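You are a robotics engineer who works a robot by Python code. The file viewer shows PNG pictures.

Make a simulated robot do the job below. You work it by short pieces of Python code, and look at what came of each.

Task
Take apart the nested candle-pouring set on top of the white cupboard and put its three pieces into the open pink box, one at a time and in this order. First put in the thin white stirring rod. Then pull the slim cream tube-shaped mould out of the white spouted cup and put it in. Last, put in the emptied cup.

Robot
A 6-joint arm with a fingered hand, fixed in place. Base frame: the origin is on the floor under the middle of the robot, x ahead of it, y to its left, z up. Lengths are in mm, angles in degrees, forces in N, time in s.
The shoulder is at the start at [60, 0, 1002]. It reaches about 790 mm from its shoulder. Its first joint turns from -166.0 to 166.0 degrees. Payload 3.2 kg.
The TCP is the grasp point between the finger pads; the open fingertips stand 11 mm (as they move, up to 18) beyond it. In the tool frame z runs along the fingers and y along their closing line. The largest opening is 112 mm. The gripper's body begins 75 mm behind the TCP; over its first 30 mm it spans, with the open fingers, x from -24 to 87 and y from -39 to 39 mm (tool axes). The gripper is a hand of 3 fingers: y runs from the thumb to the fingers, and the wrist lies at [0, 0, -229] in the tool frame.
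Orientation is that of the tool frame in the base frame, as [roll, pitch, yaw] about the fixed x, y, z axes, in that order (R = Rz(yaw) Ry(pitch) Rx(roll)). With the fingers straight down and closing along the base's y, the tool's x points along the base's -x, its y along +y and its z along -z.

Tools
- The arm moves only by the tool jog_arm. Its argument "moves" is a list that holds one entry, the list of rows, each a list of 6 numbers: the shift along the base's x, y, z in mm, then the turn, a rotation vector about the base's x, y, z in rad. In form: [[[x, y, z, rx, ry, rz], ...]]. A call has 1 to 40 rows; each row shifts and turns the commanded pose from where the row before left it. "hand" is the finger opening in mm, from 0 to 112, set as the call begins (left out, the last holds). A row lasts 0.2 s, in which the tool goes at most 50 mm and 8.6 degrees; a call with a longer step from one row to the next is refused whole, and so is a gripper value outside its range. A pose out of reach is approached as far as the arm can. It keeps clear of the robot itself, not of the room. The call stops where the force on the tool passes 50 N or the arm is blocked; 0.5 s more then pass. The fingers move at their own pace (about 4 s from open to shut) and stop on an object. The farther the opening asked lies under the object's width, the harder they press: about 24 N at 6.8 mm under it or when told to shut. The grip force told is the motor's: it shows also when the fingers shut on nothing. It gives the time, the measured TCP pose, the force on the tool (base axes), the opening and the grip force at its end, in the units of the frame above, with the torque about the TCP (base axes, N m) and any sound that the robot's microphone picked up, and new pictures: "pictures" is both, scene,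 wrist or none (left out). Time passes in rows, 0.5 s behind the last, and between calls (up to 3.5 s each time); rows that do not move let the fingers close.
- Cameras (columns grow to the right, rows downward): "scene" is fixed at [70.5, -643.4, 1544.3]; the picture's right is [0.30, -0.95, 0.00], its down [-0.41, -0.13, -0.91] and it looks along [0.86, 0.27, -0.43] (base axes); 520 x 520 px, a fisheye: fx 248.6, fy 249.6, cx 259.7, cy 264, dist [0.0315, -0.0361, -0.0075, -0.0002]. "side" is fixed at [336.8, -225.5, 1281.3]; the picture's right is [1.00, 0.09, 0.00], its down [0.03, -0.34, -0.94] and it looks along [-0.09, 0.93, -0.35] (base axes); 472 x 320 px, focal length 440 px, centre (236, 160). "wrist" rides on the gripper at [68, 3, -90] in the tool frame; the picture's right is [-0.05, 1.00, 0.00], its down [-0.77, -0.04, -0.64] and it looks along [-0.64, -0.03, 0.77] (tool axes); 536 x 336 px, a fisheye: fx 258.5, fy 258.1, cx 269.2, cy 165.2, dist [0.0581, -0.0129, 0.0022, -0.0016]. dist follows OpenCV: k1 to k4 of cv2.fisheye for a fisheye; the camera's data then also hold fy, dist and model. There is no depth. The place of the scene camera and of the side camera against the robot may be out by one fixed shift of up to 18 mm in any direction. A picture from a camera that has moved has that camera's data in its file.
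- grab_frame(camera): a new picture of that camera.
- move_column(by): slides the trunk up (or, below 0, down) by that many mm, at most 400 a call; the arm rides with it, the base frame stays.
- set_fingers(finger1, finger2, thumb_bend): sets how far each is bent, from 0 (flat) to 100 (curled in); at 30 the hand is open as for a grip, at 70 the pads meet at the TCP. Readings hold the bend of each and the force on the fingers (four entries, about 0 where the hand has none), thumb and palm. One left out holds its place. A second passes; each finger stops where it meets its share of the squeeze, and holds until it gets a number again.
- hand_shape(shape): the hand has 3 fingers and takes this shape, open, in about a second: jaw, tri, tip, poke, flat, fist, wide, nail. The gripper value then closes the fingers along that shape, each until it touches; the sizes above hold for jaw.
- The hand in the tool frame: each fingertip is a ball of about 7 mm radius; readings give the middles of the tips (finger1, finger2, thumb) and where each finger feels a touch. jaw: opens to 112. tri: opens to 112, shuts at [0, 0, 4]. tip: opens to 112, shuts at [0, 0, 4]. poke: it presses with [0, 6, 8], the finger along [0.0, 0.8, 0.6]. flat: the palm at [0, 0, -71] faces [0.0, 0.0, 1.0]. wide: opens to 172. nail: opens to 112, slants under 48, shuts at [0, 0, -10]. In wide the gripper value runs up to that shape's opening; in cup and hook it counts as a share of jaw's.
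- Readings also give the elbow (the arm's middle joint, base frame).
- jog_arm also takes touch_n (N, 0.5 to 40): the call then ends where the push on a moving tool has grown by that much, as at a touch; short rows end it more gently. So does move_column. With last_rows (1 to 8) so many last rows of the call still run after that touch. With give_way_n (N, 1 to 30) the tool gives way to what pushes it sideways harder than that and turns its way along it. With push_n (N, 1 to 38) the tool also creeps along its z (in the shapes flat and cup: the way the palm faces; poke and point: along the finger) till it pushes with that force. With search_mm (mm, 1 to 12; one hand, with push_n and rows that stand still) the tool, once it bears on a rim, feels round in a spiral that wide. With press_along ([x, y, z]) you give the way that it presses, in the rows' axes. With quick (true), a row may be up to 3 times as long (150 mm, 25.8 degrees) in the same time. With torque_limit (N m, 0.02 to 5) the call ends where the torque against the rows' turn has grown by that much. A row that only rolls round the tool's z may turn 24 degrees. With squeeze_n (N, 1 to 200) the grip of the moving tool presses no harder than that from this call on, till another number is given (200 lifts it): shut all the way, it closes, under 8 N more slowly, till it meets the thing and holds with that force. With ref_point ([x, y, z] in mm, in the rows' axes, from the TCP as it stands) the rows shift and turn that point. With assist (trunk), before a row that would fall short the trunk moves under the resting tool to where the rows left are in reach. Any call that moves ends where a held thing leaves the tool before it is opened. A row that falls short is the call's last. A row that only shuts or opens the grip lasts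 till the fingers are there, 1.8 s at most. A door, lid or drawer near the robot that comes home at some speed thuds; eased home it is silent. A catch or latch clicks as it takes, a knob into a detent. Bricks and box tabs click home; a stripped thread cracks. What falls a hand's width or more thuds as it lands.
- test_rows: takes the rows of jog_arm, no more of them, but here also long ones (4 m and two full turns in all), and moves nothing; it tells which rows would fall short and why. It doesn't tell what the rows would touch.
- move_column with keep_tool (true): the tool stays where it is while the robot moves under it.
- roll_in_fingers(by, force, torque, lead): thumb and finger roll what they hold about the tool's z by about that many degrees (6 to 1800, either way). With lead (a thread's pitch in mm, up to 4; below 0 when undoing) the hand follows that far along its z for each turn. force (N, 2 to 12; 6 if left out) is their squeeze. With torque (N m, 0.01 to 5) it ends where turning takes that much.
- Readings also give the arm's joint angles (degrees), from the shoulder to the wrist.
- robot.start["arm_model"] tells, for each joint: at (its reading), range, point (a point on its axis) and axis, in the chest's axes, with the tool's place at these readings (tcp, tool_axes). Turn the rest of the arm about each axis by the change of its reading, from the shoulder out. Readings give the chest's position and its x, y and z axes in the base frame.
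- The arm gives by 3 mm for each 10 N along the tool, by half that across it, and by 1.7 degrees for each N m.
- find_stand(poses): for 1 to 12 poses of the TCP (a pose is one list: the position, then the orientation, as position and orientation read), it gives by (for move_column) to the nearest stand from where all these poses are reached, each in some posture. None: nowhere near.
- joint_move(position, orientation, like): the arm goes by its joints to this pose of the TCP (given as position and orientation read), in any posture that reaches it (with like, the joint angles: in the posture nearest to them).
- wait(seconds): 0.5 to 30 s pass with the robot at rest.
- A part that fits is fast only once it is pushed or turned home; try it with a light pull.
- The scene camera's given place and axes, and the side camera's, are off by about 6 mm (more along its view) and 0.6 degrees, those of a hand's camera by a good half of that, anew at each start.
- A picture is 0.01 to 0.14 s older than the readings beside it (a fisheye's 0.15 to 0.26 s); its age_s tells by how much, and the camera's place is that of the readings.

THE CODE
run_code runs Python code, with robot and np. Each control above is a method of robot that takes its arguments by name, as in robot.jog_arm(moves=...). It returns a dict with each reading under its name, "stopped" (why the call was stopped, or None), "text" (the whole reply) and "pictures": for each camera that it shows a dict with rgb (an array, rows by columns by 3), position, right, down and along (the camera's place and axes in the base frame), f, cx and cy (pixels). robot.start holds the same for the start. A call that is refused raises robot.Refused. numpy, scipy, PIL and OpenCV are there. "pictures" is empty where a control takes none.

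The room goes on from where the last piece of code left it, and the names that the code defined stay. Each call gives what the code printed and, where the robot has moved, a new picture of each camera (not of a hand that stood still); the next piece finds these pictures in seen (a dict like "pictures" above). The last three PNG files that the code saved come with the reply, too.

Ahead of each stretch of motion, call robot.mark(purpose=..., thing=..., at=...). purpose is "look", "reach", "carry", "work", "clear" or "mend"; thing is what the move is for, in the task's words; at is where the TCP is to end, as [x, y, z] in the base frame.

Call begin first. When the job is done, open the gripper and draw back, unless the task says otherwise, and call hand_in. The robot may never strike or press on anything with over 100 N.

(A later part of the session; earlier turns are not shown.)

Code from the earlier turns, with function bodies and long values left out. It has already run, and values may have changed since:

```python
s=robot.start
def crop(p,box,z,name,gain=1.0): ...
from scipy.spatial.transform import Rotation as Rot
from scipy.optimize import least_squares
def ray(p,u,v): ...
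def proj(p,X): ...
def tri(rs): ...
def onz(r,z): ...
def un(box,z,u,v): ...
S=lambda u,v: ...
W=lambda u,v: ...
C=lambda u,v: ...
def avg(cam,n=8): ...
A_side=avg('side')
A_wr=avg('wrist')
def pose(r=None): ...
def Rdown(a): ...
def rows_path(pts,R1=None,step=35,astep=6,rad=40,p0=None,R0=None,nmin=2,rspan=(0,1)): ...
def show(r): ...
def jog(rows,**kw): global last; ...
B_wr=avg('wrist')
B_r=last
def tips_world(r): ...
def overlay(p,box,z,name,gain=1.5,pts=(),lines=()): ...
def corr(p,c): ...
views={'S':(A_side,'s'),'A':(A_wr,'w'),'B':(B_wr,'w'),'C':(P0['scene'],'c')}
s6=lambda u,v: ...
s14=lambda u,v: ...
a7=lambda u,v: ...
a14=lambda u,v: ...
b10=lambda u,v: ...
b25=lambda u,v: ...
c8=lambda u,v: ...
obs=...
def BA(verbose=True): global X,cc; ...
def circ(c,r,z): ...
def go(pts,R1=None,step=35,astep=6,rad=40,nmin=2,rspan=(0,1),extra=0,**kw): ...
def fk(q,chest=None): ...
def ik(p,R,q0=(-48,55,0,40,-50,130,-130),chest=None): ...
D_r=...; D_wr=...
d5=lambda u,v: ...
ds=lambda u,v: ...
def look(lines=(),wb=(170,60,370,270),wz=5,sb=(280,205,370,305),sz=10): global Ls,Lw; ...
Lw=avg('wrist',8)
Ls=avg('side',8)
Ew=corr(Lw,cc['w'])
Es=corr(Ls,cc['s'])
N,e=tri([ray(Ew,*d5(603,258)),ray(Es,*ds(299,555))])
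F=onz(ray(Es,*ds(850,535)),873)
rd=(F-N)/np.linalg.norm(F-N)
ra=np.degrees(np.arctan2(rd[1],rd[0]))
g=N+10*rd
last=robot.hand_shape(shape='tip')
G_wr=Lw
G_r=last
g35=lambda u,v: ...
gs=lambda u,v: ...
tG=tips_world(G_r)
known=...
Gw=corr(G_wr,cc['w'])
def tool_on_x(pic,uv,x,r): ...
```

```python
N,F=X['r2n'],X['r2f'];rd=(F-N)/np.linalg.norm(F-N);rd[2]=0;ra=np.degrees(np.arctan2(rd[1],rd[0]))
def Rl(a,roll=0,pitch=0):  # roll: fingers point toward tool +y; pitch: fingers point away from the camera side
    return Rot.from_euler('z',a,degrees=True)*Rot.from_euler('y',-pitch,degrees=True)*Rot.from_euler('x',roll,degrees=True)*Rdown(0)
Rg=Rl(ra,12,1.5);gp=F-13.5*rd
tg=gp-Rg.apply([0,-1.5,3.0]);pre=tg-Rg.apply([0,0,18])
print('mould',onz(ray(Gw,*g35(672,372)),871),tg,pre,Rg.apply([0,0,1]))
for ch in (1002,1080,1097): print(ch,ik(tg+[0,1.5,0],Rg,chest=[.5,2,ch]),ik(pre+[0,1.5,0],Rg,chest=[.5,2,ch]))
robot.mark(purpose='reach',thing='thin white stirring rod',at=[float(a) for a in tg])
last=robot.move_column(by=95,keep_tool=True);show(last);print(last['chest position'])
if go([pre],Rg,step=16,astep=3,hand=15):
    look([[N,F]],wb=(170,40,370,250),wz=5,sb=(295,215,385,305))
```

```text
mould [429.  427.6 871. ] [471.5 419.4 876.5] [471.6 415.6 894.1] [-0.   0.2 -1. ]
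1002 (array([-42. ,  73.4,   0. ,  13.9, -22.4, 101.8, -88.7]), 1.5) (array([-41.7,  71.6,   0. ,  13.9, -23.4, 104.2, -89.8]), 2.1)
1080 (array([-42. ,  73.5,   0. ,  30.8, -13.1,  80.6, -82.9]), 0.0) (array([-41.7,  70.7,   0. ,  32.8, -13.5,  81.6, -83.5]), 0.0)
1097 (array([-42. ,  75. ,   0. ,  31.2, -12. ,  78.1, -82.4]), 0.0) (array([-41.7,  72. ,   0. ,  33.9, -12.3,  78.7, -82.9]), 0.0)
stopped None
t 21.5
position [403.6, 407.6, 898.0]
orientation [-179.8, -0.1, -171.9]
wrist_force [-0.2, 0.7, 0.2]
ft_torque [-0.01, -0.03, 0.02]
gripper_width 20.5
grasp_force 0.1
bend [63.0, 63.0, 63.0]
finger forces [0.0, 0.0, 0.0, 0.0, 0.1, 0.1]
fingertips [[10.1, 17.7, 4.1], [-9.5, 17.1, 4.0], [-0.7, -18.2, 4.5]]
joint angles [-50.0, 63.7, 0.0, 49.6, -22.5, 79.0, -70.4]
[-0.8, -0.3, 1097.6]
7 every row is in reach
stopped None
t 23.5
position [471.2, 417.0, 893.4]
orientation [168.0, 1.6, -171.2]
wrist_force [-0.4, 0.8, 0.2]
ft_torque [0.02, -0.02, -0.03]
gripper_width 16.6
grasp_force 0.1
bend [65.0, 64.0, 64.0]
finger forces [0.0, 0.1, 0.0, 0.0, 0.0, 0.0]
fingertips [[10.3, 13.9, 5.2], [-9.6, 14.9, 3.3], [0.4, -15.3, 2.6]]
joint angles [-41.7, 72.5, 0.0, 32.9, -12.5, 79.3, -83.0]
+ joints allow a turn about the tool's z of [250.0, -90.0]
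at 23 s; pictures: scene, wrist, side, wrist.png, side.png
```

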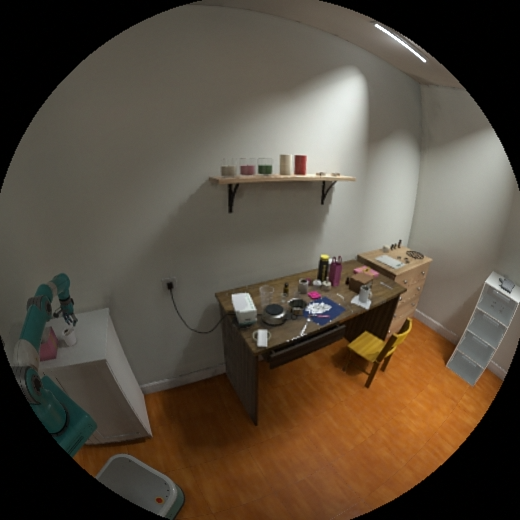

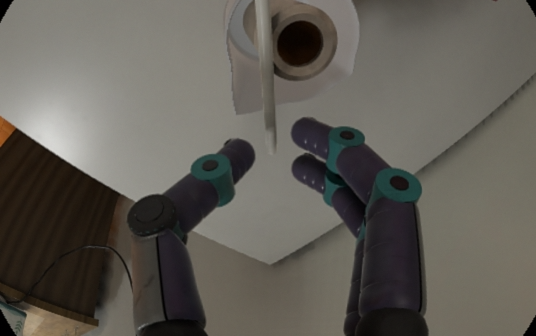

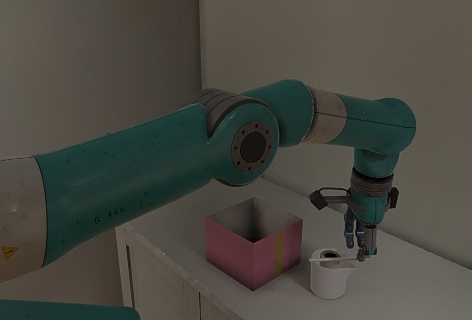

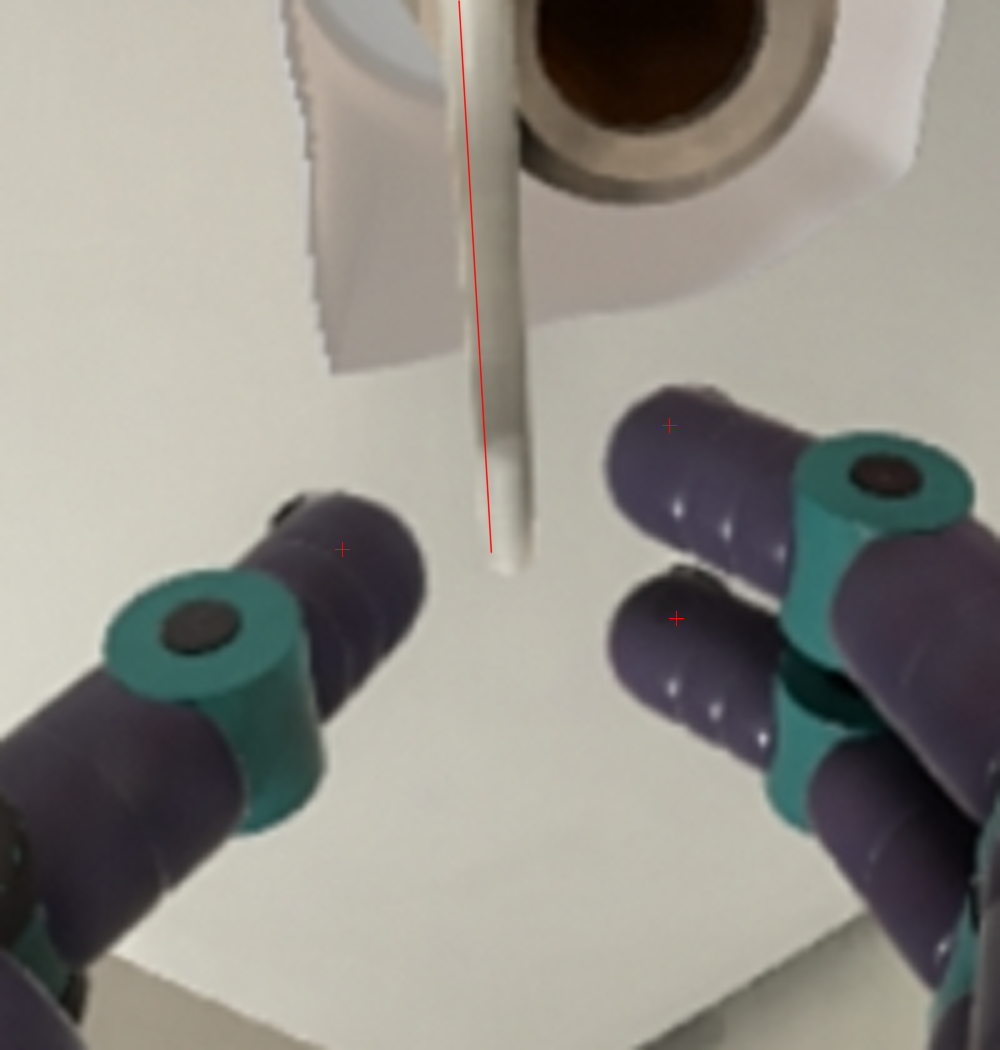

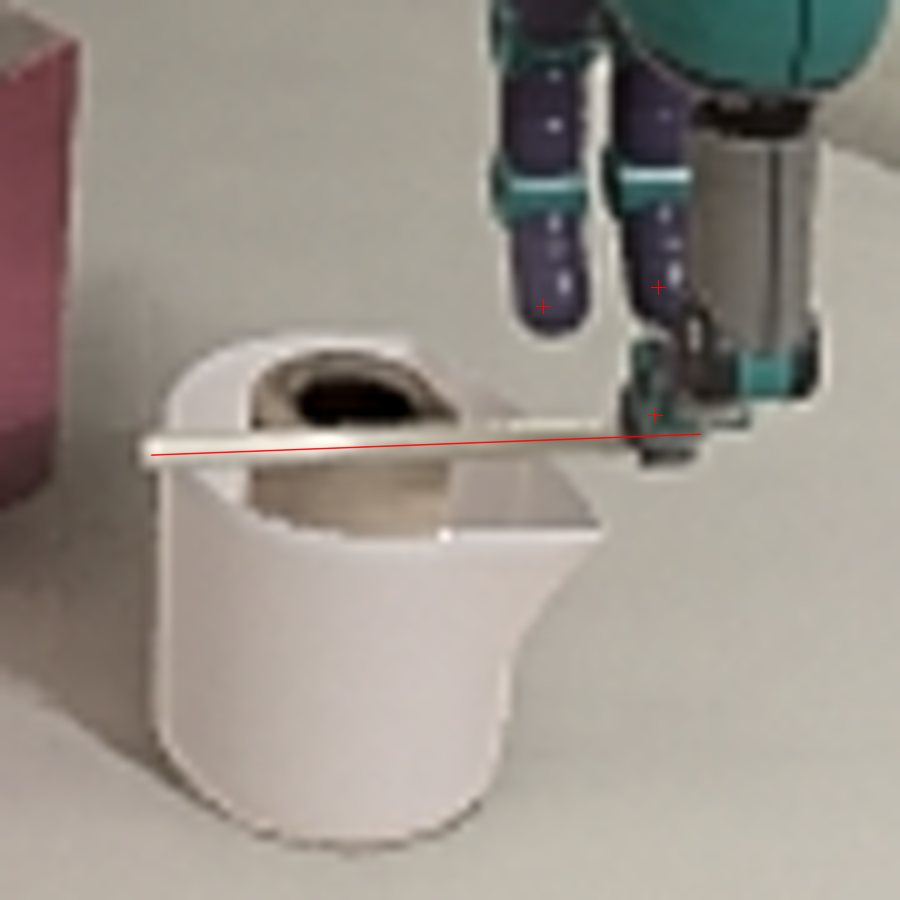

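```python
H_wr=Lw;H_side=Ls;H_r=last
np.set_printoptions(precision=2,suppress=True)
Ts=[];Ms=[]
for pic,r in [(A_wr,s),(B_wr,B_r),(D_wr,D_r),(G_wr,G_r),(H_wr,H_r)]:
    p,R=pose(r);t=R.inv().apply(pic['position']-p);M=R.inv().as_matrix()@np.c_[pic['right'],pic['down'],pic['along']]
    Ts.append(t);Ms.append(M);print(t,Rot.from_matrix(M).as_euler('xyz',degrees=True))
Tc=np.mean(Ts,0);Mc=Rot.from_matrix(Ms).mean().as_matrix();print(Tc)
def wcam(p,R):
    q=dict(H_wr);q['position']=p+R.apply(Tc);q['right'],q['down'],q['along']=(R.as_matrix()@Mc).T
    return corr(q,cc['w'])
def campose(pic):
    R=Rot.from_matrix(np.c_[pic['right'],pic['down'],pic['along']]@Mc.T);return pic['position']-R.apply(Tc),R
print('tcp from cam',campose(H_wr)[0],H_r['position'])
h5=lambda u,v:un((170,40),5,u,v);hs=lambda u,v:un((295,215),10,u,v)
T=wcam(np.zeros(3),Rot.identity())
for nm,uv,x in [('f1',(680,459),10),('f2',(676,640),-10),('th',(346,572),0)]:
    o,d=ray(T,*h5(*uv));print(nm,o+d*(x-o[0])/d[0])
g_=H_side['rgb'].mean(2)
print(np.round(g_[240:264,345:355]).astype(int))
crop(H_side,(335,228,380,273),20,'side.png',2.2)
```

```text
[ 66.4    1.47 -90.4 ] [-39.48   0.07  92.8 ]
[ 67.     2.79 -88.24] [-39.46  -0.12  92.56]
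[ 66.67   3.44 -91.23] [-39.43  -0.03  92.69]
[ 66.82   3.31 -89.1 ] [-39.48  -0.15  92.6 ]
[ 65.71   3.44 -91.45] [-39.51  -0.01  92.7 ]
[ 66.52   2.89 -90.08]
tcp from cam [471.98 417.39 894.93] [471.2, 417.0, 893.4]
f1 [10.   13.87  3.  ]
f2 [-10.    14.22   3.02]
th [  0.   -15.5    2.25]
[[ 97  37  37  40  41  54  41  30  54 101]
 [105  39  35  40  39  39  37  30  53 105]
 [103  48  36  41  43  46  66  35  35 106]
 [101  55  35  41  40  46  87  36  31  97]
 [ 98  61  34  40  39  41  55  34  31  95]
 [ 97  66  32  37  39  39  40  32  31  95]
 [ 94  78  31  32  35  35  34  28  50 103]
 [ 94  99  62  26  26  27  27  31  87  98]
 [ 92  95 100  73  54  51  71  86  98  93]
 [ 93  93  95  97 100 101 102  97  94  93]
 [ 94  93  94  94  95  95  94  95  94  93]
 [ 93  93  94  94  94  93  94  95  93  94]
 [ 93  93  93  93  94  93  94  94  95  94]
 [ 93  92  92  94  94  94  93  95  94  94]
 [ 94  94  93  93  95  94  94  94  95  94]
 [ 82  87  94  93  93  93  93  93  94  94]
 [ 80  79  86  93  92  92  92  93  94  96]
 [ 94 111 107 111 110 112 112 110 103 110]
 [ 84  85  80  79  77  76  75  74  77  79]
 [ 82  80  76  74  72  73  72  71  70  69]
 [ 74  75  77  78  80  87  88  87  88  89]
 [ 84  85  88  82  82  89  96  96  95  97]
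 [ 84  84  88  83  82  81  87  96  95  95]
 [ 84  84  87  83  82  82  80  91  96  95]]
at 23 s; pictures: side.png
```

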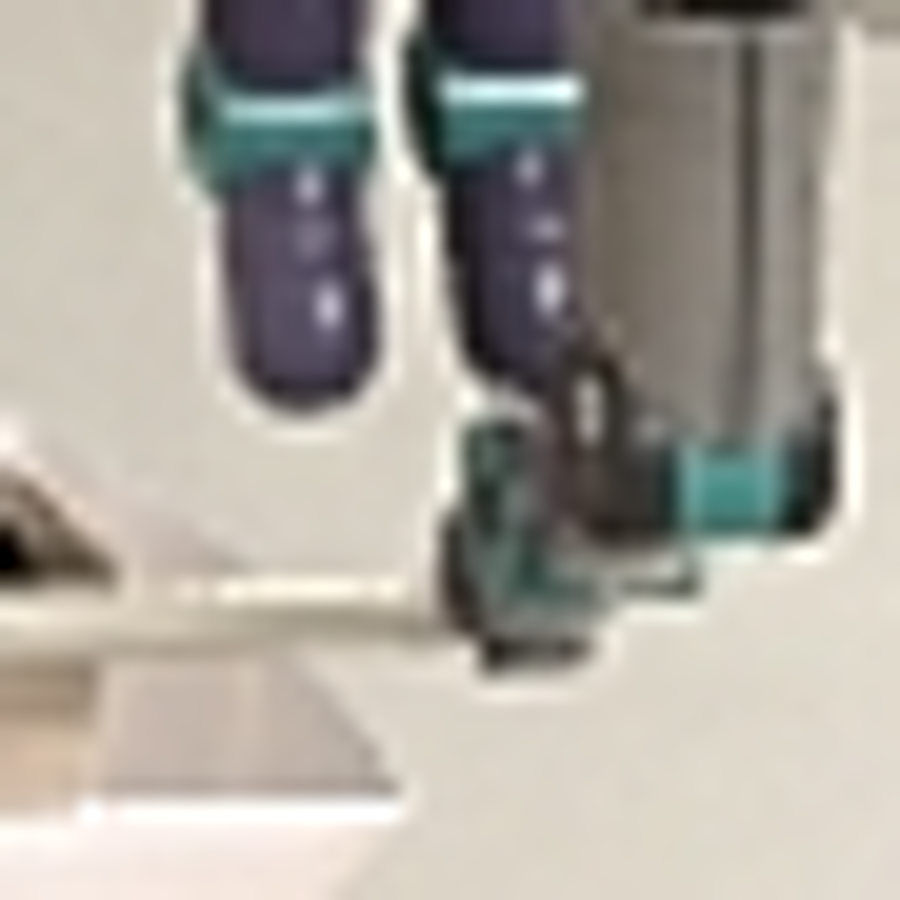

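```python
Sc=corr(A_side,cc['s']);p,R=pose()
def line_at(cam,A,B,k,val):
    U=proj(cam,A+(B-A)*np.linspace(-.1,1.1,200)[:,None]);o=np.argsort(U[:,k]);return np.interp(val,U[o,k],U[o,1-k])
def res(x):
    Wc=wcam(x,R);f1=proj(Sc,x+R.apply([10,13.9,3.2]))[0]
    return np.r_[(f1[0]-349.7)/.4,(line_at(Sc,N,F,0,349.7)-f1[1]-13.95)/.3,(proj(Wc,F)[0]-h5(507,562))/[.7,1.5],(proj(Wc,X['sp2'])[0]-h5(331,374))/1.5,(line_at(Wc,N,F,1,40)-h5(479,0)[0])/.7]
f=least_squares(res,p);pt=f.x;print(pt,f.fun,p)
print('rod in tool',R.inv().apply(gp-pt),R.inv().apply(F-pt),R.inv().apply(N-pt))
tg=gp-R.apply([0,-1.5,2.5]);dl=tg-pt;print(tg,dl)
robot.mark(purpose='reach',thing='thin white stirring rod',at=[float(a) for a in tg])
if np.linalg.norm(pt-p)<4 and go([p+dl],step=5,touch_n=3):
    print(campose(robot.grab_frame(camera='wrist')['pictures']['wrist'])[0])
    look([[N,F]],wb=(170,40,370,250),wz=5,sb=(295,215,385,305))
    crop(Ls,(335,228,380,273),20,'side2.png',2.2)
    print(np.round(Ls['rgb'].mean(2)[248:266,344:356]).astype(int))
```

```text
[471.91 415.92 893.65] [-0.01 -0.04 -0.02 -0.32 -0.07  0.27  0.03] [471.2 417.  893.4]
rod in tool [ 0.37 -1.62 20.5 ] [-13.13  -1.72  20.86] [80.62 -1.03 18.5 ]
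[471.48 419.52 876.02] [ -0.43   3.6  -17.63]
6 every row is in reach
stopped None
t 25.0
position [470.6, 420.2, 876.8]
orientation [168.0, 1.5, -171.2]
wrist_force [0.4, 0.0, -1.0]
ft_torque [0.0, 0.01, -0.02]
gripper_width 16.6
grasp_force 0.0
bend [65.0, 64.0, 64.0]
finger forces [0.0, 0.0, 0.1, 0.0, 0.0, 0.0]
fingertips [[10.3, 13.9, 5.2], [-9.6, 14.9, 3.3], [0.4, -15.3, 2.6]]
joint angles [-42.0, 75.3, 0.0, 30.7, -12.2, 78.4, -82.5]
+ joints allow a turn about the tool's z of [250.0, -90.0]
[469.99 419.77 875.45]
[[ 49  25  32  34  38  56  30  33 102  95 102  48]
 [ 54  22  30  33  32  48  30  36 105  94 100  64]
 [ 66  23  30  32  50 143  47  32  95  97  98  77]
 [ 73  22  28  31  37  82  35  31  84  98  97  97]
 [ 81  22  25  31  32  39  33  32  86  96  95  95]
 [ 91  25  20  28  31  33  31  35  94  96  94 103]
 [ 95  53  18  22  27  27  27  60 100  95  94  99]
 [ 88  93  44  20  20  24  51  88  95  93  92  95]
 [ 83  85  86  84  83  83  89  93  91  91  92  94]
 [104  98 118 124 132 133 133 136 131 114 119 121]
 [ 84  82  84  85  86  86  86  86  86  94 103 116]
 [ 86  85  84  84  85  85  83  79  76  77  78  86]
 [ 58  57  57  56  55  61  67  74  73  72  77  80]
 [ 87  86  87  91  84  84  90  97  97  97 100  62]
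 [ 84  84  85  89  83  83  82  87  95  96  93  39]
 [ 84  84  84  88  83  82  82  80  90  98  94  35]
 [ 83  83  85  87  83  83  82  80  80  96  99  32]
 [ 83  84  85  86  84  83  82  81  80  80  93  37]]
at 25 s; pictures: scene, wrist, side, wrist.png, side.png, side2.png
```

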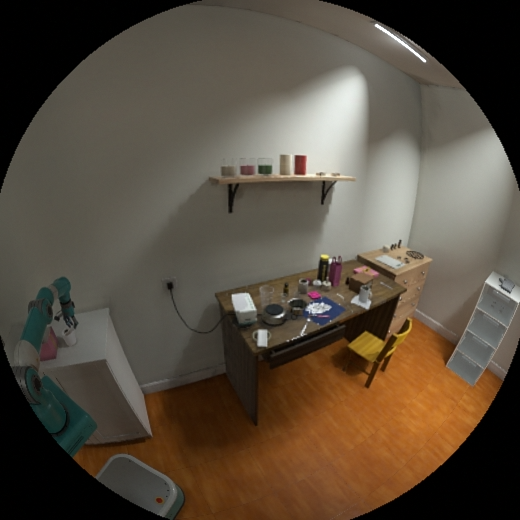

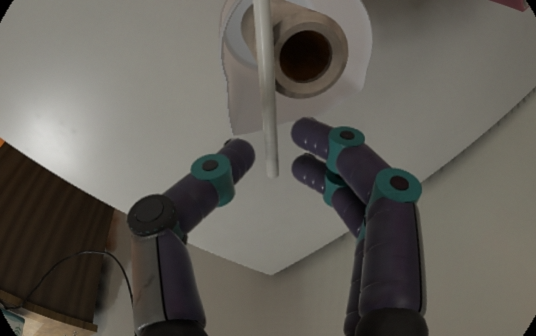

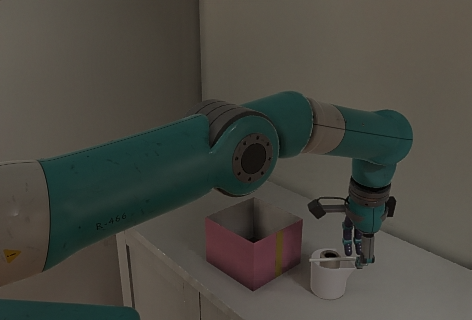

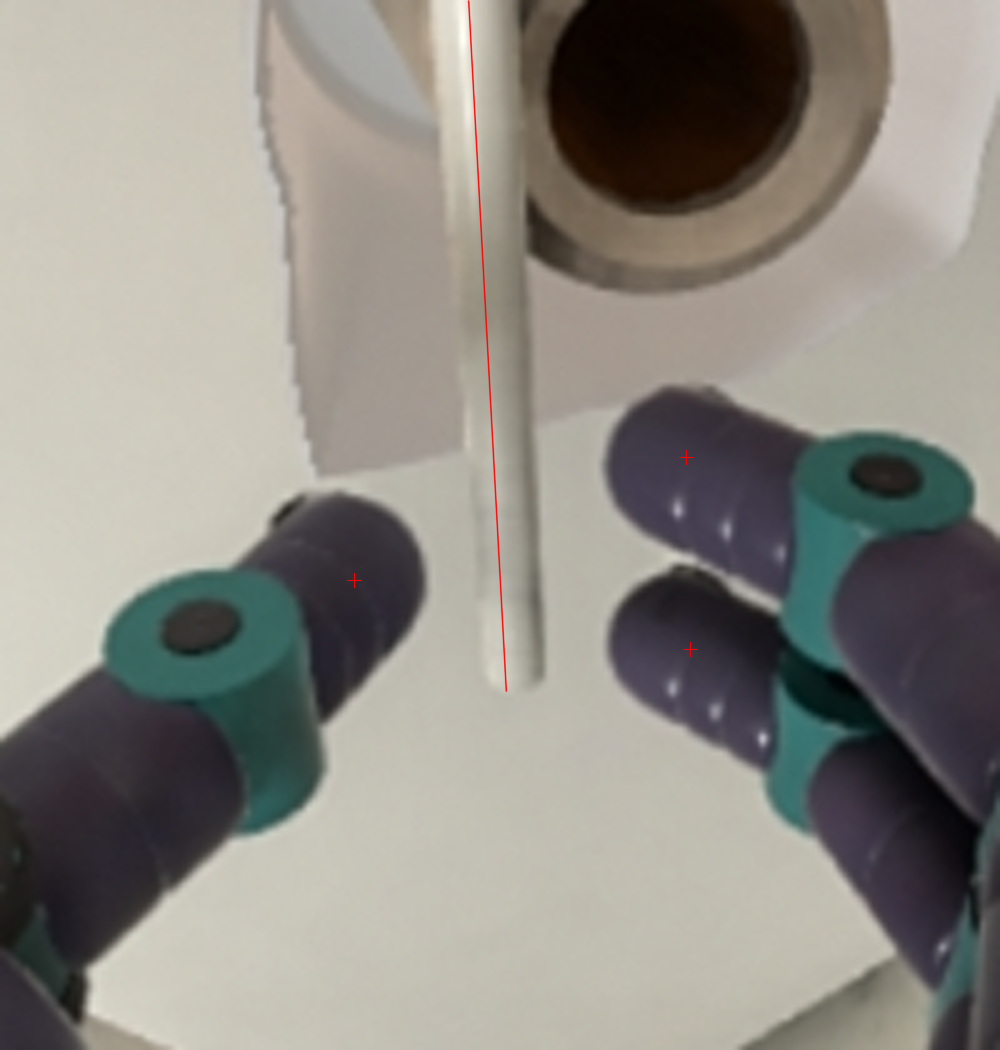

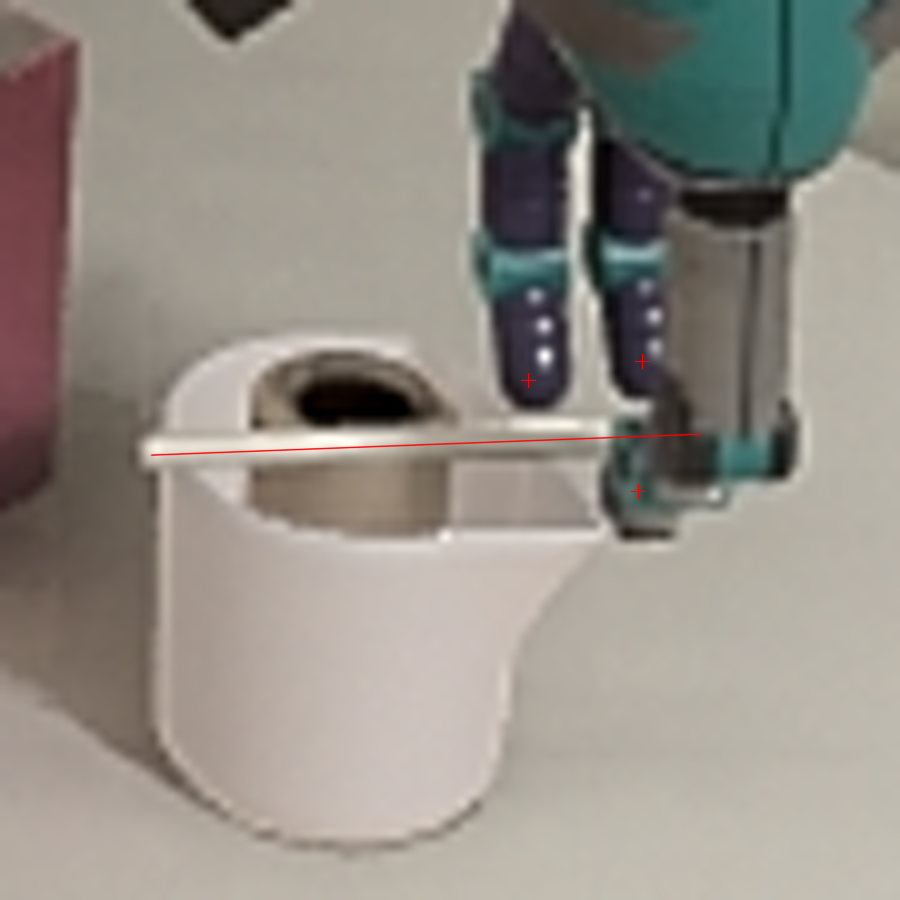

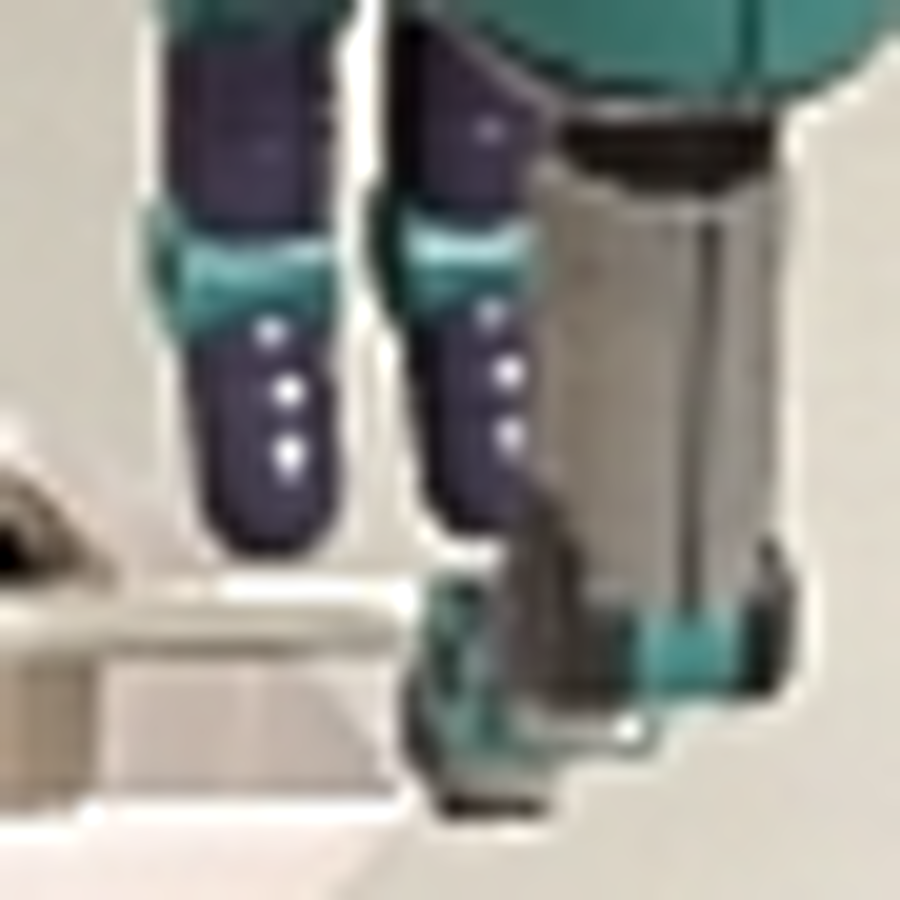

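```python
p,R=pose()
def res(x):
    Wc=wcam(x,R);f1=proj(Sc,x+R.apply([10,13.9,3.2]))[0]
    return np.r_[(f1[0]-348.1)/.4,(line_at(Sc,N,F,0,348.1)-f1[1]-6.8)/.3,(proj(Wc,F)[0]-h5(515,678))/[.7,1.5],(proj(Wc,X['sp2'])[0]-h5(319,476))/1.5,(line_at(Wc,N,F,1,40)-h5(476,0)[0])/.7]
f=least_squares(res,p);pt=f.x;print(pt,f.fun,p)
print('rod in tool',R.inv().apply(gp-pt),R.inv().apply(F-pt),R.inv().apply(N-pt))
I_wr=Lw;I_cam=wcam(pt,R);I_cam['rgb']=Lw['rgb']
crop(Lw,(205,0,385,150),6,'wrist.png',1.7)
```

```text
[470.63 418.82 877.38] [-0.58 -0.41 -0.86 -0.79 -0.34  0.07  0.65] [470.6 420.2 876.8]
rod in tool [-0.91 -1.24  3.98] [-14.41  -1.34   4.32] [79.35 -0.68  2.11]
at 25 s; pictures: wrist.png
```

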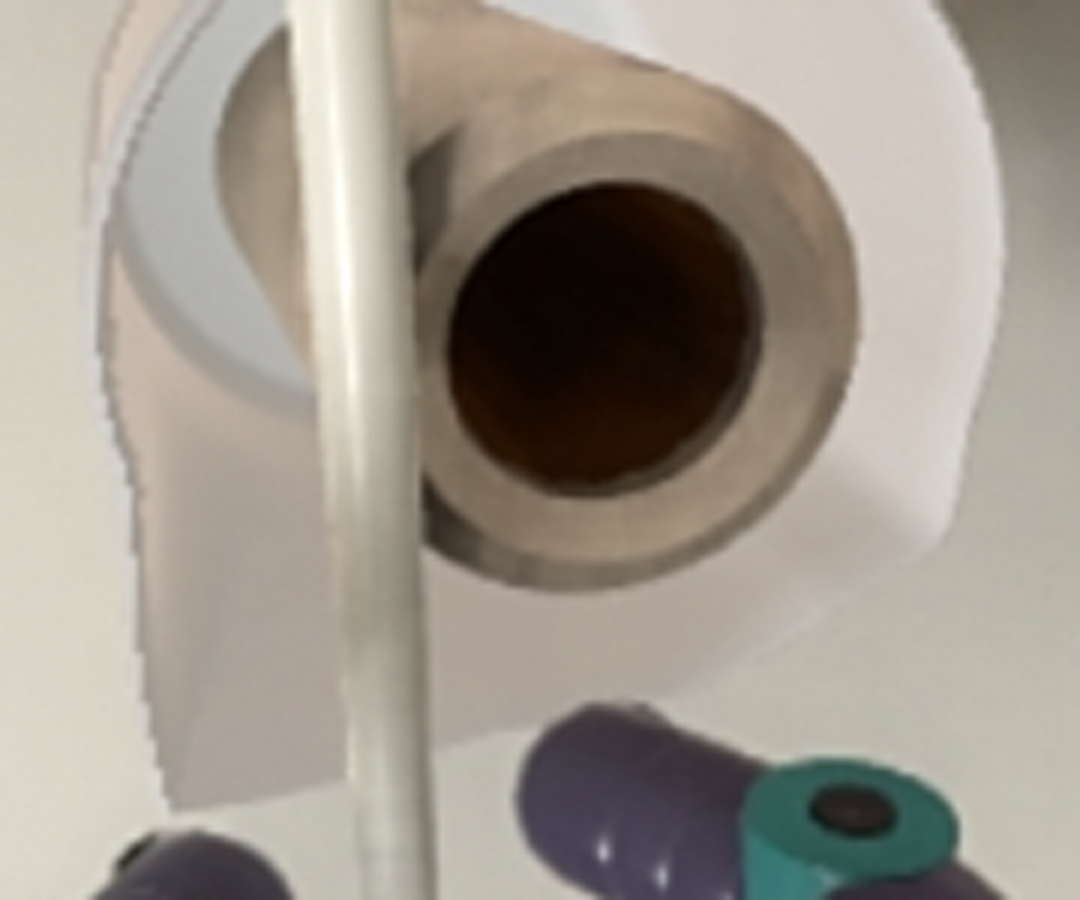

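```python
dl=R.apply([-.4,0,2.1])
robot.mark(purpose='reach',thing='thin white stirring rod',at=[float(a) for a in pt+dl])
jog([[float(a) for a in np.r_[dl,0,0,0]]])
jog([[0.]*6]*3,hand=3,squeeze_n=5)
look([[N,F]],wb=(170,20,370,230),wz=5,sb=(295,215,385,305))
```

```text
stopped None
t 25.5
position [469.9, 420.0, 873.9]
orientation [168.0, 1.5, -171.2]
wrist_force [-0.3, -0.1, 0.4]
ft_torque [-0.03, -0.01, 0.0]
gripper_width 16.6
grasp_force 0.0
bend [65.0, 64.0, 64.0]
finger forces [0.1, 0.1, 0.0, 0.0, 0.0, 0.0]
fingertips [[10.3, 13.9, 5.2], [-9.6, 14.9, 3.3], [0.4, -15.3, 2.6]]
joint angles [-42.1, 75.6, 0.0, 30.7, -12.1, 78.2, -82.5]
+ joints allow a turn about the tool's z of [250.0, -90.0]
stopped None
t 26.7
position [470.0, 419.9, 874.0]
orientation [168.0, 1.5, -171.2]
wrist_force [0.3, -0.2, -0.5]
ft_torque [0.02, 0.0, -0.01]
gripper_width 5.4
grasp_force 5.1
bend [70.0, 69.0, 68.0]
finger forces [1.4, 1.3, 0.0, 0.1, 2.9, 0.0]
fingertips [[10.0, 7.6, 3.3], [-9.8, 8.0, 2.8], [-0.2, -9.7, 3.2]]
joint angles [-42.1, 75.5, 0.0, 30.7, -12.1, 78.1, -82.5]
+ mean force [0.06, -0.07, 0.11]
+ touch [[9.1, 2.3, 2.3], [-9.4, 2.9, 1.9], [-0.4, -2.8, 1.5]]
+ joints allow a turn about the tool's z of [250.0, -90.0]
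at 27 s; pictures: scene, wrist, side, wrist.png, side.png
```

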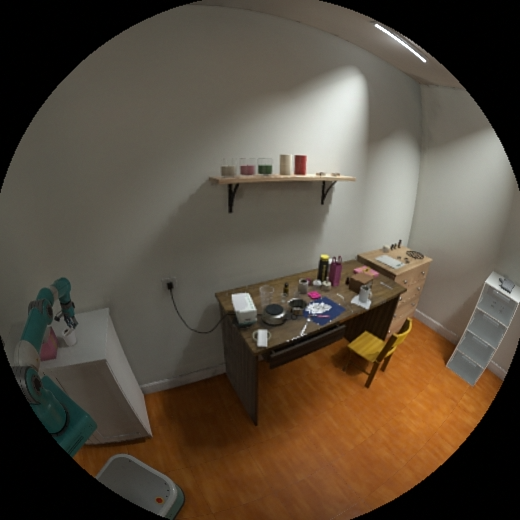

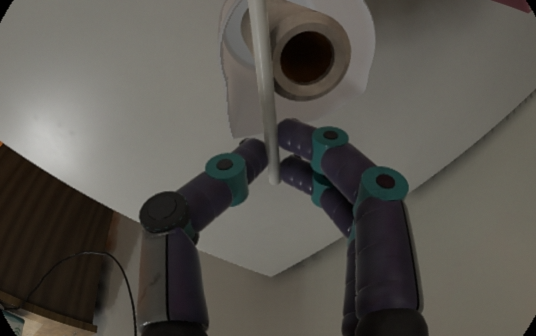

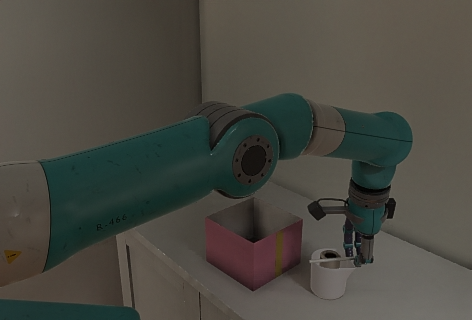

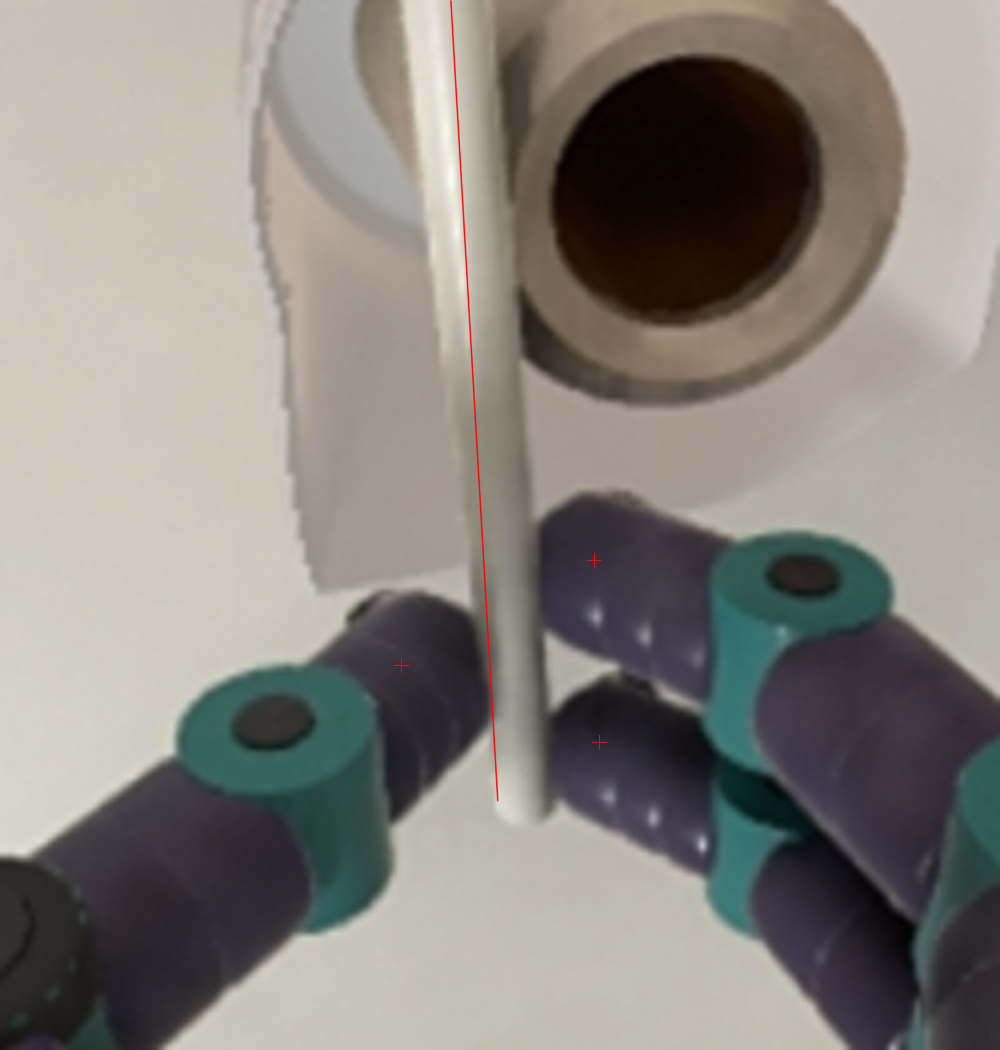

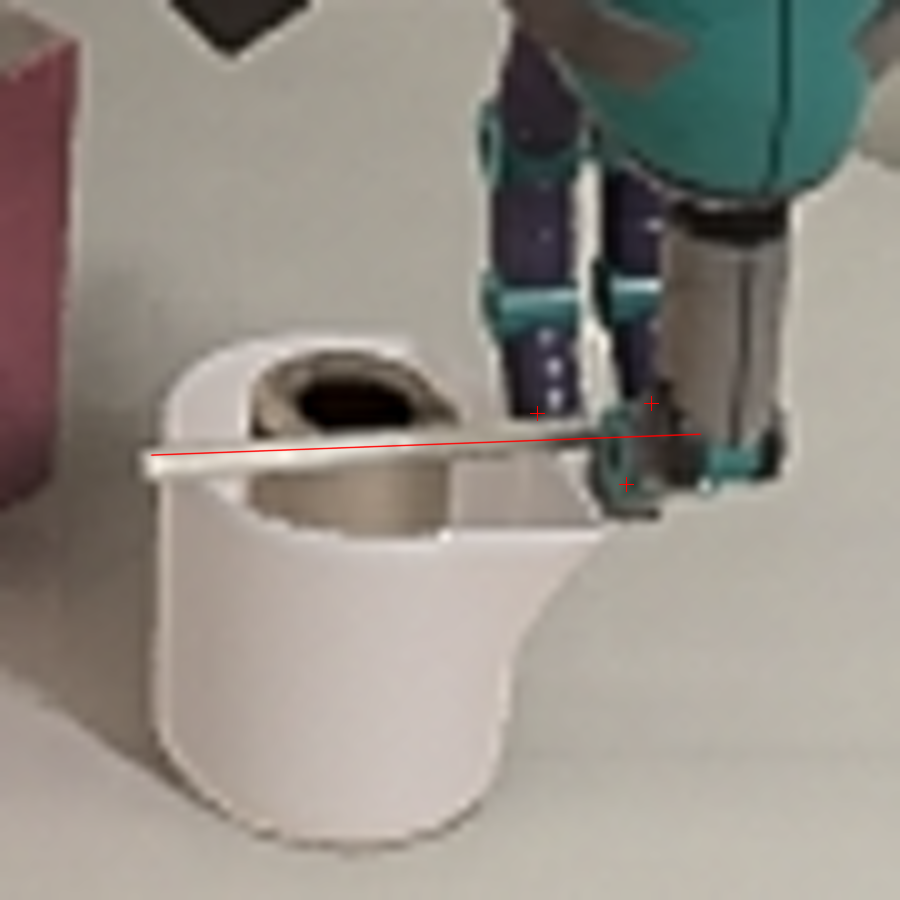

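```python
np.set_printoptions(precision=1,suppress=True)
Ac=corr(A_wr,cc['w']);Bc=corr(B_wr,cc['w']);Gw=corr(G_wr,cc['w']);Dc=corr(D_wr,cc['w'])
ZT=800.5
def bw(b,u,v,z):
    a=np.radians(b[2]);return np.array([b[0]+u*np.cos(a)-v*np.sin(a),b[1]+u*np.sin(a)+v*np.cos(a),z])
def bcorner(b,i,j,top): return bw(b,i*b[3]/2,j*b[4]/2,b[5] if top else ZT)
bobs=[(Sc,-1,-1,1,s6(385,380),.4),(Sc,-1,-1,0,s6(380,668),.4),(Sc,1,-1,1,s6(678,233),.4),(Sc,1,1,1,s6(385,102),.5),(Sc,1,-1,0,s6(663,497),.5),(Sc,-1,1,1,s6(91,229),.5),(Sc,-1,1,0,s6(98,487),.5),
(Ac,-1,-1,1,a7(348,280),.7),(Ac,-1,-1,0,a7(205,195),.7),(Ac,1,-1,1,a7(645,660),.7),(Ac,1,1,1,a7(1015,323),.7),(Bc,1,1,1,b25(1237,317),1),(Gw,1,-1,1,(474,147),2)]
def fitbox():
    global bx
    f=least_squares(lambda b:np.concatenate([(proj(c,bcorner(b,i,j,t))[0]-uv)/sg for c,i,j,t,uv,sg in bobs]),[293,503,48,128,128,897]);bx=f.x;print(bx,f.fun)
fitbox()
def boxlines():
    o=[(-1,-1),(1,-1),(1,1),(-1,1),(-1,-1)]
    seg=lambda t:np.concatenate([np.linspace(bcorner(bx,*o[k],t),bcorner(bx,*o[k+1],t),20) for k in range(4)])
    return [seg(1),seg(0)]
def tob(P):
    P=np.atleast_2d(P);a=np.radians(bx[2]);d=P[:,:2]-bx[:2]
    return np.c_[d@[np.cos(a),np.sin(a)],d@[-np.sin(a),np.cos(a)],P[:,2]]
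T=wcam(np.zeros(3),Rot.identity())
for nm,uv,x in [('f dist',(1048,357),19),('f mid',(1115,493),19.5),('t dist',(349,423),10),('t mid',(290,560),11)]:
    o,d=ray(T,*b25(*uv));print('open90',nm,o+d*(x-o[0])/d[0])
pG,RG=pose(G_r)
for nm,uv in [('back box low',gs(790,48)),('cam low',gs(45,50)),('cam out',(264,187))]:
    o,d=ray(Sc,*uv);o=RG.inv().apply(o-pG);d=RG.inv().apply(d);print(nm,o+d*(-10-o[1])/d[1])
out=[(175,810),(150,700),(135,520),(110,400),(95,290),(105,180),(160,30),(930,0),(985,110),(1005,250),(985,380),(965,460),(945,540),(850,585),(760,650),(680,695),(520,730),(440,750),(340,780)]
Q=np.array([onz(ray(I_cam,*un((205,0),6,*u)),865) for u in out])
k=[4,5,6,7,8,9,14,15];f=least_squares(lambda x:np.hypot(Q[k,0]-x[0],Q[k,1]-x[1])-x[2],[428,428,30]);cupc=f.x;print('cup',cupc)
d=Q[:,:2]-cupc[:2];print(np.c_[np.degrees(np.arctan2(d[:,1],d[:,0])),np.hypot(*d.T)].T)
for nm,pts_,z in [('mould',[(430,550),(500,580),(580,592),(700,565),(800,480),(858,330),(830,200),(760,120)],868),('top',[(415,350),(440,240),(520,160),(640,130),(760,180),(825,320),(790,440),(700,525),(580,562),(460,520)],871)]:
    Q=np.array([onz(ray(I_cam,*un((205,0),6,*u)),z) for u in pts_])
    f=least_squares(lambda x:np.hypot(Q[:,0]-x[0],Q[:,1]-x[1])-x[2],[428,428,20]);print(nm,f.x,f.fun)
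```

```text
[292.7 503.5  48.1 130.  129.9 897.1] [-0.7  1.   0.   0.2  0.  -0.1 -0.2  0.5  0.2  0.1  0.4 -1.6  0.9 -0.
 -1.4  0.3 -0.1  0.7  0.9  0.1  0.5 -0.   0.1  0.5  0.6 -1.4]
open90 f dist [ 19.   52.4 -19.8]
open90 f mid [ 19.5  48.4 -46.7]
open90 t dist [ 10.  -52.3 -17.8]
open90 t mid [ 11.  -49.4 -45.7]
back box low [-41.9 -10.  -90.1]
cam low [ 76. -10. -93.]
cam out [  92.1  -10.  -114.7]
cup [427.9 427.9  32.2]
[[ -32.8  -42.6  -61.1  -76.4  -89.8 -102.3 -119.5  139.5  123.4  104.5
    86.7   75.7   65.5   52.8   37.3   24.5    1.4   -8.8  -19.2]
 [  46.7   40.4   32.8   31.5   31.7   32.1   32.8   31.9   32.2   32.4
    32.7   33.9   36.4   32.3   32.    32.5   32.8   34.9   39.1]]
mould [429.8 429.4  17.9] [ 0.2 -0.2 -0.2  0.1  0.   0.  -0.1 -0. ]
top [429.3 428.9  14.3] [-0.9 -0.   0.2  0.2 -0.   0.  -0.2 -0.3  0.3  0.6]
at 27 s; pictures: none, as the robot has not moved
```

```python
def hand_sph(w):
    I=lambda *v:np.array([np.polyval(np.polyfit([0,20.5,90],[a[k] for a in v],2),w) for k in range(2)])
    ft=np.array([w/2+6.5,3.8]);fd=I((21,-11),(28.9,-12.7),(52.4,-19.8));fm=I((33.5,-36.5),(37.9,-38.9),(48.4,-46.7));fb=np.array([26,-75])
    tt=np.array([-w/2-7.5,3]);td=I((-17,-14.5),(-24.9,-15.8),(-52.3,-17.8));tm=I((-35.5,-37),(-39.7,-39),(-49.4,-45.7));tb=np.array([-27,-75])
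    S=[]
    for x,ch,rk,rl in [(10,[ft,fd,fm,fb],[7,8.5,9.5,9],7.5),(-10,[ft,fd,fm,fb],[7,8.5,9.5,9],7.5),(0,[tt,td,tm,tb],[8,9.5,11,10],8.5)]:
        for q,r in zip(ch,rk): S.append([x,*q,r])
        for a,b in zip(ch[:-1],ch[1:]):
            for t in (.25,.5,.75): S.append([x,*(a+(b-a)*t),rl])
    for z in (-80,-90,-100,-110):
        for x in (-14,14):
            for y in (-29,0,29): S.append([x,y,z,10])
    for y in (-10,16):
        S+=[[76,y,-84,2],[87,y,-96,2],[90,y,-110,2],[58,y,-94,2]]
    for y in (-15,15): S+=[[-42,y,-97,1],[-33,y,-97,1]]
    return np.array(S)
def clear(P,r):
    B=tob(P);h=63.0;m=np.maximum(abs(B[:,0]),abs(B[:,1]))
    dw=np.where(m<h,h-m,np.maximum(m-65,0));d=np.hypot(dw,np.maximum(B[:,2]-bx[5],0))-r
    return d,(B[:,2]-r)
def report(p,R,w):
    S=hand_sph(w);d,z=clear(p+R.apply(S[:,:3]),S[:,3]);i=np.argsort(d)[:3]
    return f'wall {d[i]} at {S[i,:3].tolist().__repr__()[:0]}{np.round(S[i,:3]).tolist()} lowest {z.min():.1f}'
rodT=np.array([[-14.5,0,1],[80,-2,2.5]])
CH=[-.8,-.3,1097.6]
for u,v,yaw,roll,pit in [(25,-27,20,22,4),(26,-25,20,24,5),(28,-25,18,26,5),(22,-25,22,18,5),(20,-25,22,15,5)]:
    R_=Rl(bx[2]-90-yaw,roll,pit);p_=bw(bx,u,v,818)
    print((u,v,yaw,roll,pit),report(p_,R_,12),'\n  rod',tob(p_+R_.apply(rodT)).ravel(),ik(p_,R_,chest=CH),'\n  descent',[round(float(clear(p_+[0,0,dz]+R_.apply(hand_sph(6)[:,:3]),hand_sph(6)[:,3])[0].min()),1) for dz in range(0,110,15)])
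```

```text
(25, -27, 20, 22, 4) wall [-2.   5.6  5.8] at [[76.0, -10.0, -84.0], [76.0, 16.0, -84.0], [10.0, 36.0, -38.0]] lowest 802.2 
  rod [ 20.4 -40.8 818.1  51.4  48.1 809.4] (array([-68.5,  69.7,   0. ,  59.6, -39.4,  45.7,  47.4]), 0.0) 
  descent [-2.0, 2.5, 6.7, 9.3, 9.3, 14.4, 18.9, 28.2]
(26, -25, 20, 24, 5) wall [-0.1  1.4  6.1] at [[76.0, -10.0, -84.0], [76.0, 16.0, -84.0], [10.0, 36.0, -38.0]] lowest 801.8 
  rod [ 21.4 -38.8 818.4  52.4  49.9 807.9] (array([-69.5,  69.8,   0. ,  60.2, -43.3,  45.2,  51.5]), 0.0) 
  descent [-0.1, 0.5, 7.0, 8.8, 8.8, 13.8, 19.1, 27.9]
(28, -25, 18, 26, 5) wall [0.1 0.2 5.9] at [[76.0, -10.0, -84.0], [76.0, 16.0, -84.0], [10.0, 26.0, -12.0]] lowest 801.4 
  rod [ 23.9 -38.9 818.4  51.9  50.8 807.9] (array([-69.7,  68.8,   0. ,  63.2, -46.4,  41.3,  55. ]), 0.0) 
  descent [0.1, 0.1, 6.8, 7.7, 7.7, 12.5, 17.7, 27.0]
(22, -25, 22, 18, 5) wall [-2.   4.9  5.2] at [[76.0, -10.0, -84.0], [76.0, 16.0, -84.0], [10.0, 36.0, -38.0]] lowest 803.0 
  rod [ 16.8 -38.6 818.3  50.7  49.1 808. ] (array([-68.3,  72.5,   0. ,  51.9, -36.1,  55.2,  40.3]), 0.0) 
  descent [-2.0, 3.7, 6.2, 9.6, 10.9, 14.9, 20.2, 29.0]
(20, -25, 22, 15, 5) wall [-2.   5.   6.6] at [[76.0, -10.0, -84.0], [10.0, 36.0, -38.0], [76.0, 16.0, -84.0]] lowest 803.6 
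  rod [ 14.8 -38.6 818.3  48.6  49.1 808.1] (array([-67.6,  74. ,   0. ,  47.6, -33.6,  60.2,  34.7]), 0.0) 
  descent [-2.0, 5.5, 6.0, 8.8, 12.0, 15.3, 20.0, 28.6]
at 27 s; pictures: none, as the robot has not moved
```

```python
import itertools
S12=hand_sph(12);best=[]
for u,v,yaw,roll,pit in itertools.product(range(18,32,2),range(-36,-24,1),(8,12,16,20),(16,20,24),(0,2,4)):
    R_=Rl(bx[2]-90-yaw,roll,pit);p_=bw(bx,u,v,818)
    d,z=clear(p_+R_.apply(S12[:,:3]),S12[:,3]);rod=tob(p_+R_.apply(rodT))
    dr=63-abs(rod[:,:2]).max()-2
    e=rod[1,:2]-rod[0,:2];e/=np.linalg.norm(e);w=np.array([0,26])-rod[0,:2];dc=abs(e[0]*w[1]-e[1]*w[0])-35
    best.append((min(d.min(),dr),dc,u,v,yaw,roll,pit,z.min()))
best=np.array(best)
for th in (2,5,8,10):
    b=best[best[:,1]>th];print(b[np.argsort(-b[:,0])[:5]])
```

```text
[[  5.8   2.3  20.  -30.   20.   16.    0.  803.4]
 [  5.7   2.7  24.  -29.   16.   20.    0.  802.6]
 [  5.7   4.3  22.  -30.   20.   20.    0.  802.6]
 [  5.7   6.2  24.  -30.   20.   20.    0.  802.6]
 [  5.7   2.4  20.  -30.   20.   20.    0.  802.6]]
[[  5.7   6.2  24.  -30.   20.   20.    0.  802.6]
 [  5.6   6.5  24.  -31.   20.   20.    0.  802.6]
 [  5.5   5.9  24.  -29.   20.   20.    0.  802.6]
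 [  4.9   6.8  24.  -32.   20.   20.    0.  802.6]
 [  4.6   5.1  26.  -31.   16.   20.    0.  802.6]]
[[  4.3   8.7  26.  -32.   20.   20.    0.  802.6]
 [  4.3   8.1  26.  -30.   20.   20.    0.  802.6]
 [  4.3   8.4  26.  -31.   20.   20.    0.  802.6]
 [  3.9   9.1  26.  -33.   20.   20.    0.  802.6]
 [  3.8   8.4  30.  -28.   16.   24.    0.  801.8]]
[[  3.5  11.7  30.  -29.   20.   24.    0.  801.8]
 [  3.5  12.   30.  -30.   20.   24.    0.  801.8]
 [  3.5  10.1  28.  -30.   20.   24.    0.  801.8]
 [  3.2  11.1  28.  -33.   20.   24.    4.  801.8]
 [  3.1  10.5  28.  -31.   20.   24.    2.  801.8]]
at 27 s; pictures: none, as the robot has not moved
```

```python
Rp=Rl(bx[2]-90-20,22,2);pp=bw(bx,26,-30,818);print(pp,report(pp,Rp,12))
p,R=pose()
robot.mark(purpose='carry',thing='thin white stirring rod',at=[float(a) for a in pp])
if go([p+[-2,-6,62],np.r_[pp[:2],940],np.r_[pp[:2],915]],Rp,step=22,astep=7,rad=30,rspan=(.15,1)):
    look(boxlines(),wb=(0,0,536,336),wz=2.5,sb=(180,120,380,320),sz=5)
```

```text
[332.3 502.8 818. ] wall [3.3 3.8 5.4] at [[76.0, -10.0, -84.0], [87.0, -10.0, -96.0], [10.0, 36.0, -38.0]] lowest 802.2
18 every row is in reach
stopped None
t 30.6
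position [334.6, 502.4, 915.6]
orientation [157.7, 2.2, 118.2]
wrist_force [0.4, 0.3, 0.4]
ft_torque [-0.02, 0.01, 0.03]
gripper_width 5.4
grasp_force 4.4
bend [70.0, 69.0, 68.0]
finger forces [1.8, 1.3, 0.0, 0.0, 3.0, 0.1]
fingertips [[10.0, 7.6, 3.3], [-9.8, 8.0, 2.8], [-0.2, -9.7, 3.2]]
joint angles [-67.6, 56.7, 0.0, 64.2, -36.3, 52.5, 39.1]
+ touch [[9.3, 1.5, 1.9], [-9.7, 4.1, 1.9], [0.4, -2.5, 1.3]]
+ joints allow a turn about the tool's z of [130.0, -210.0]
at 31 s; pictures: scene, wrist, side, wrist.png, side.png
```

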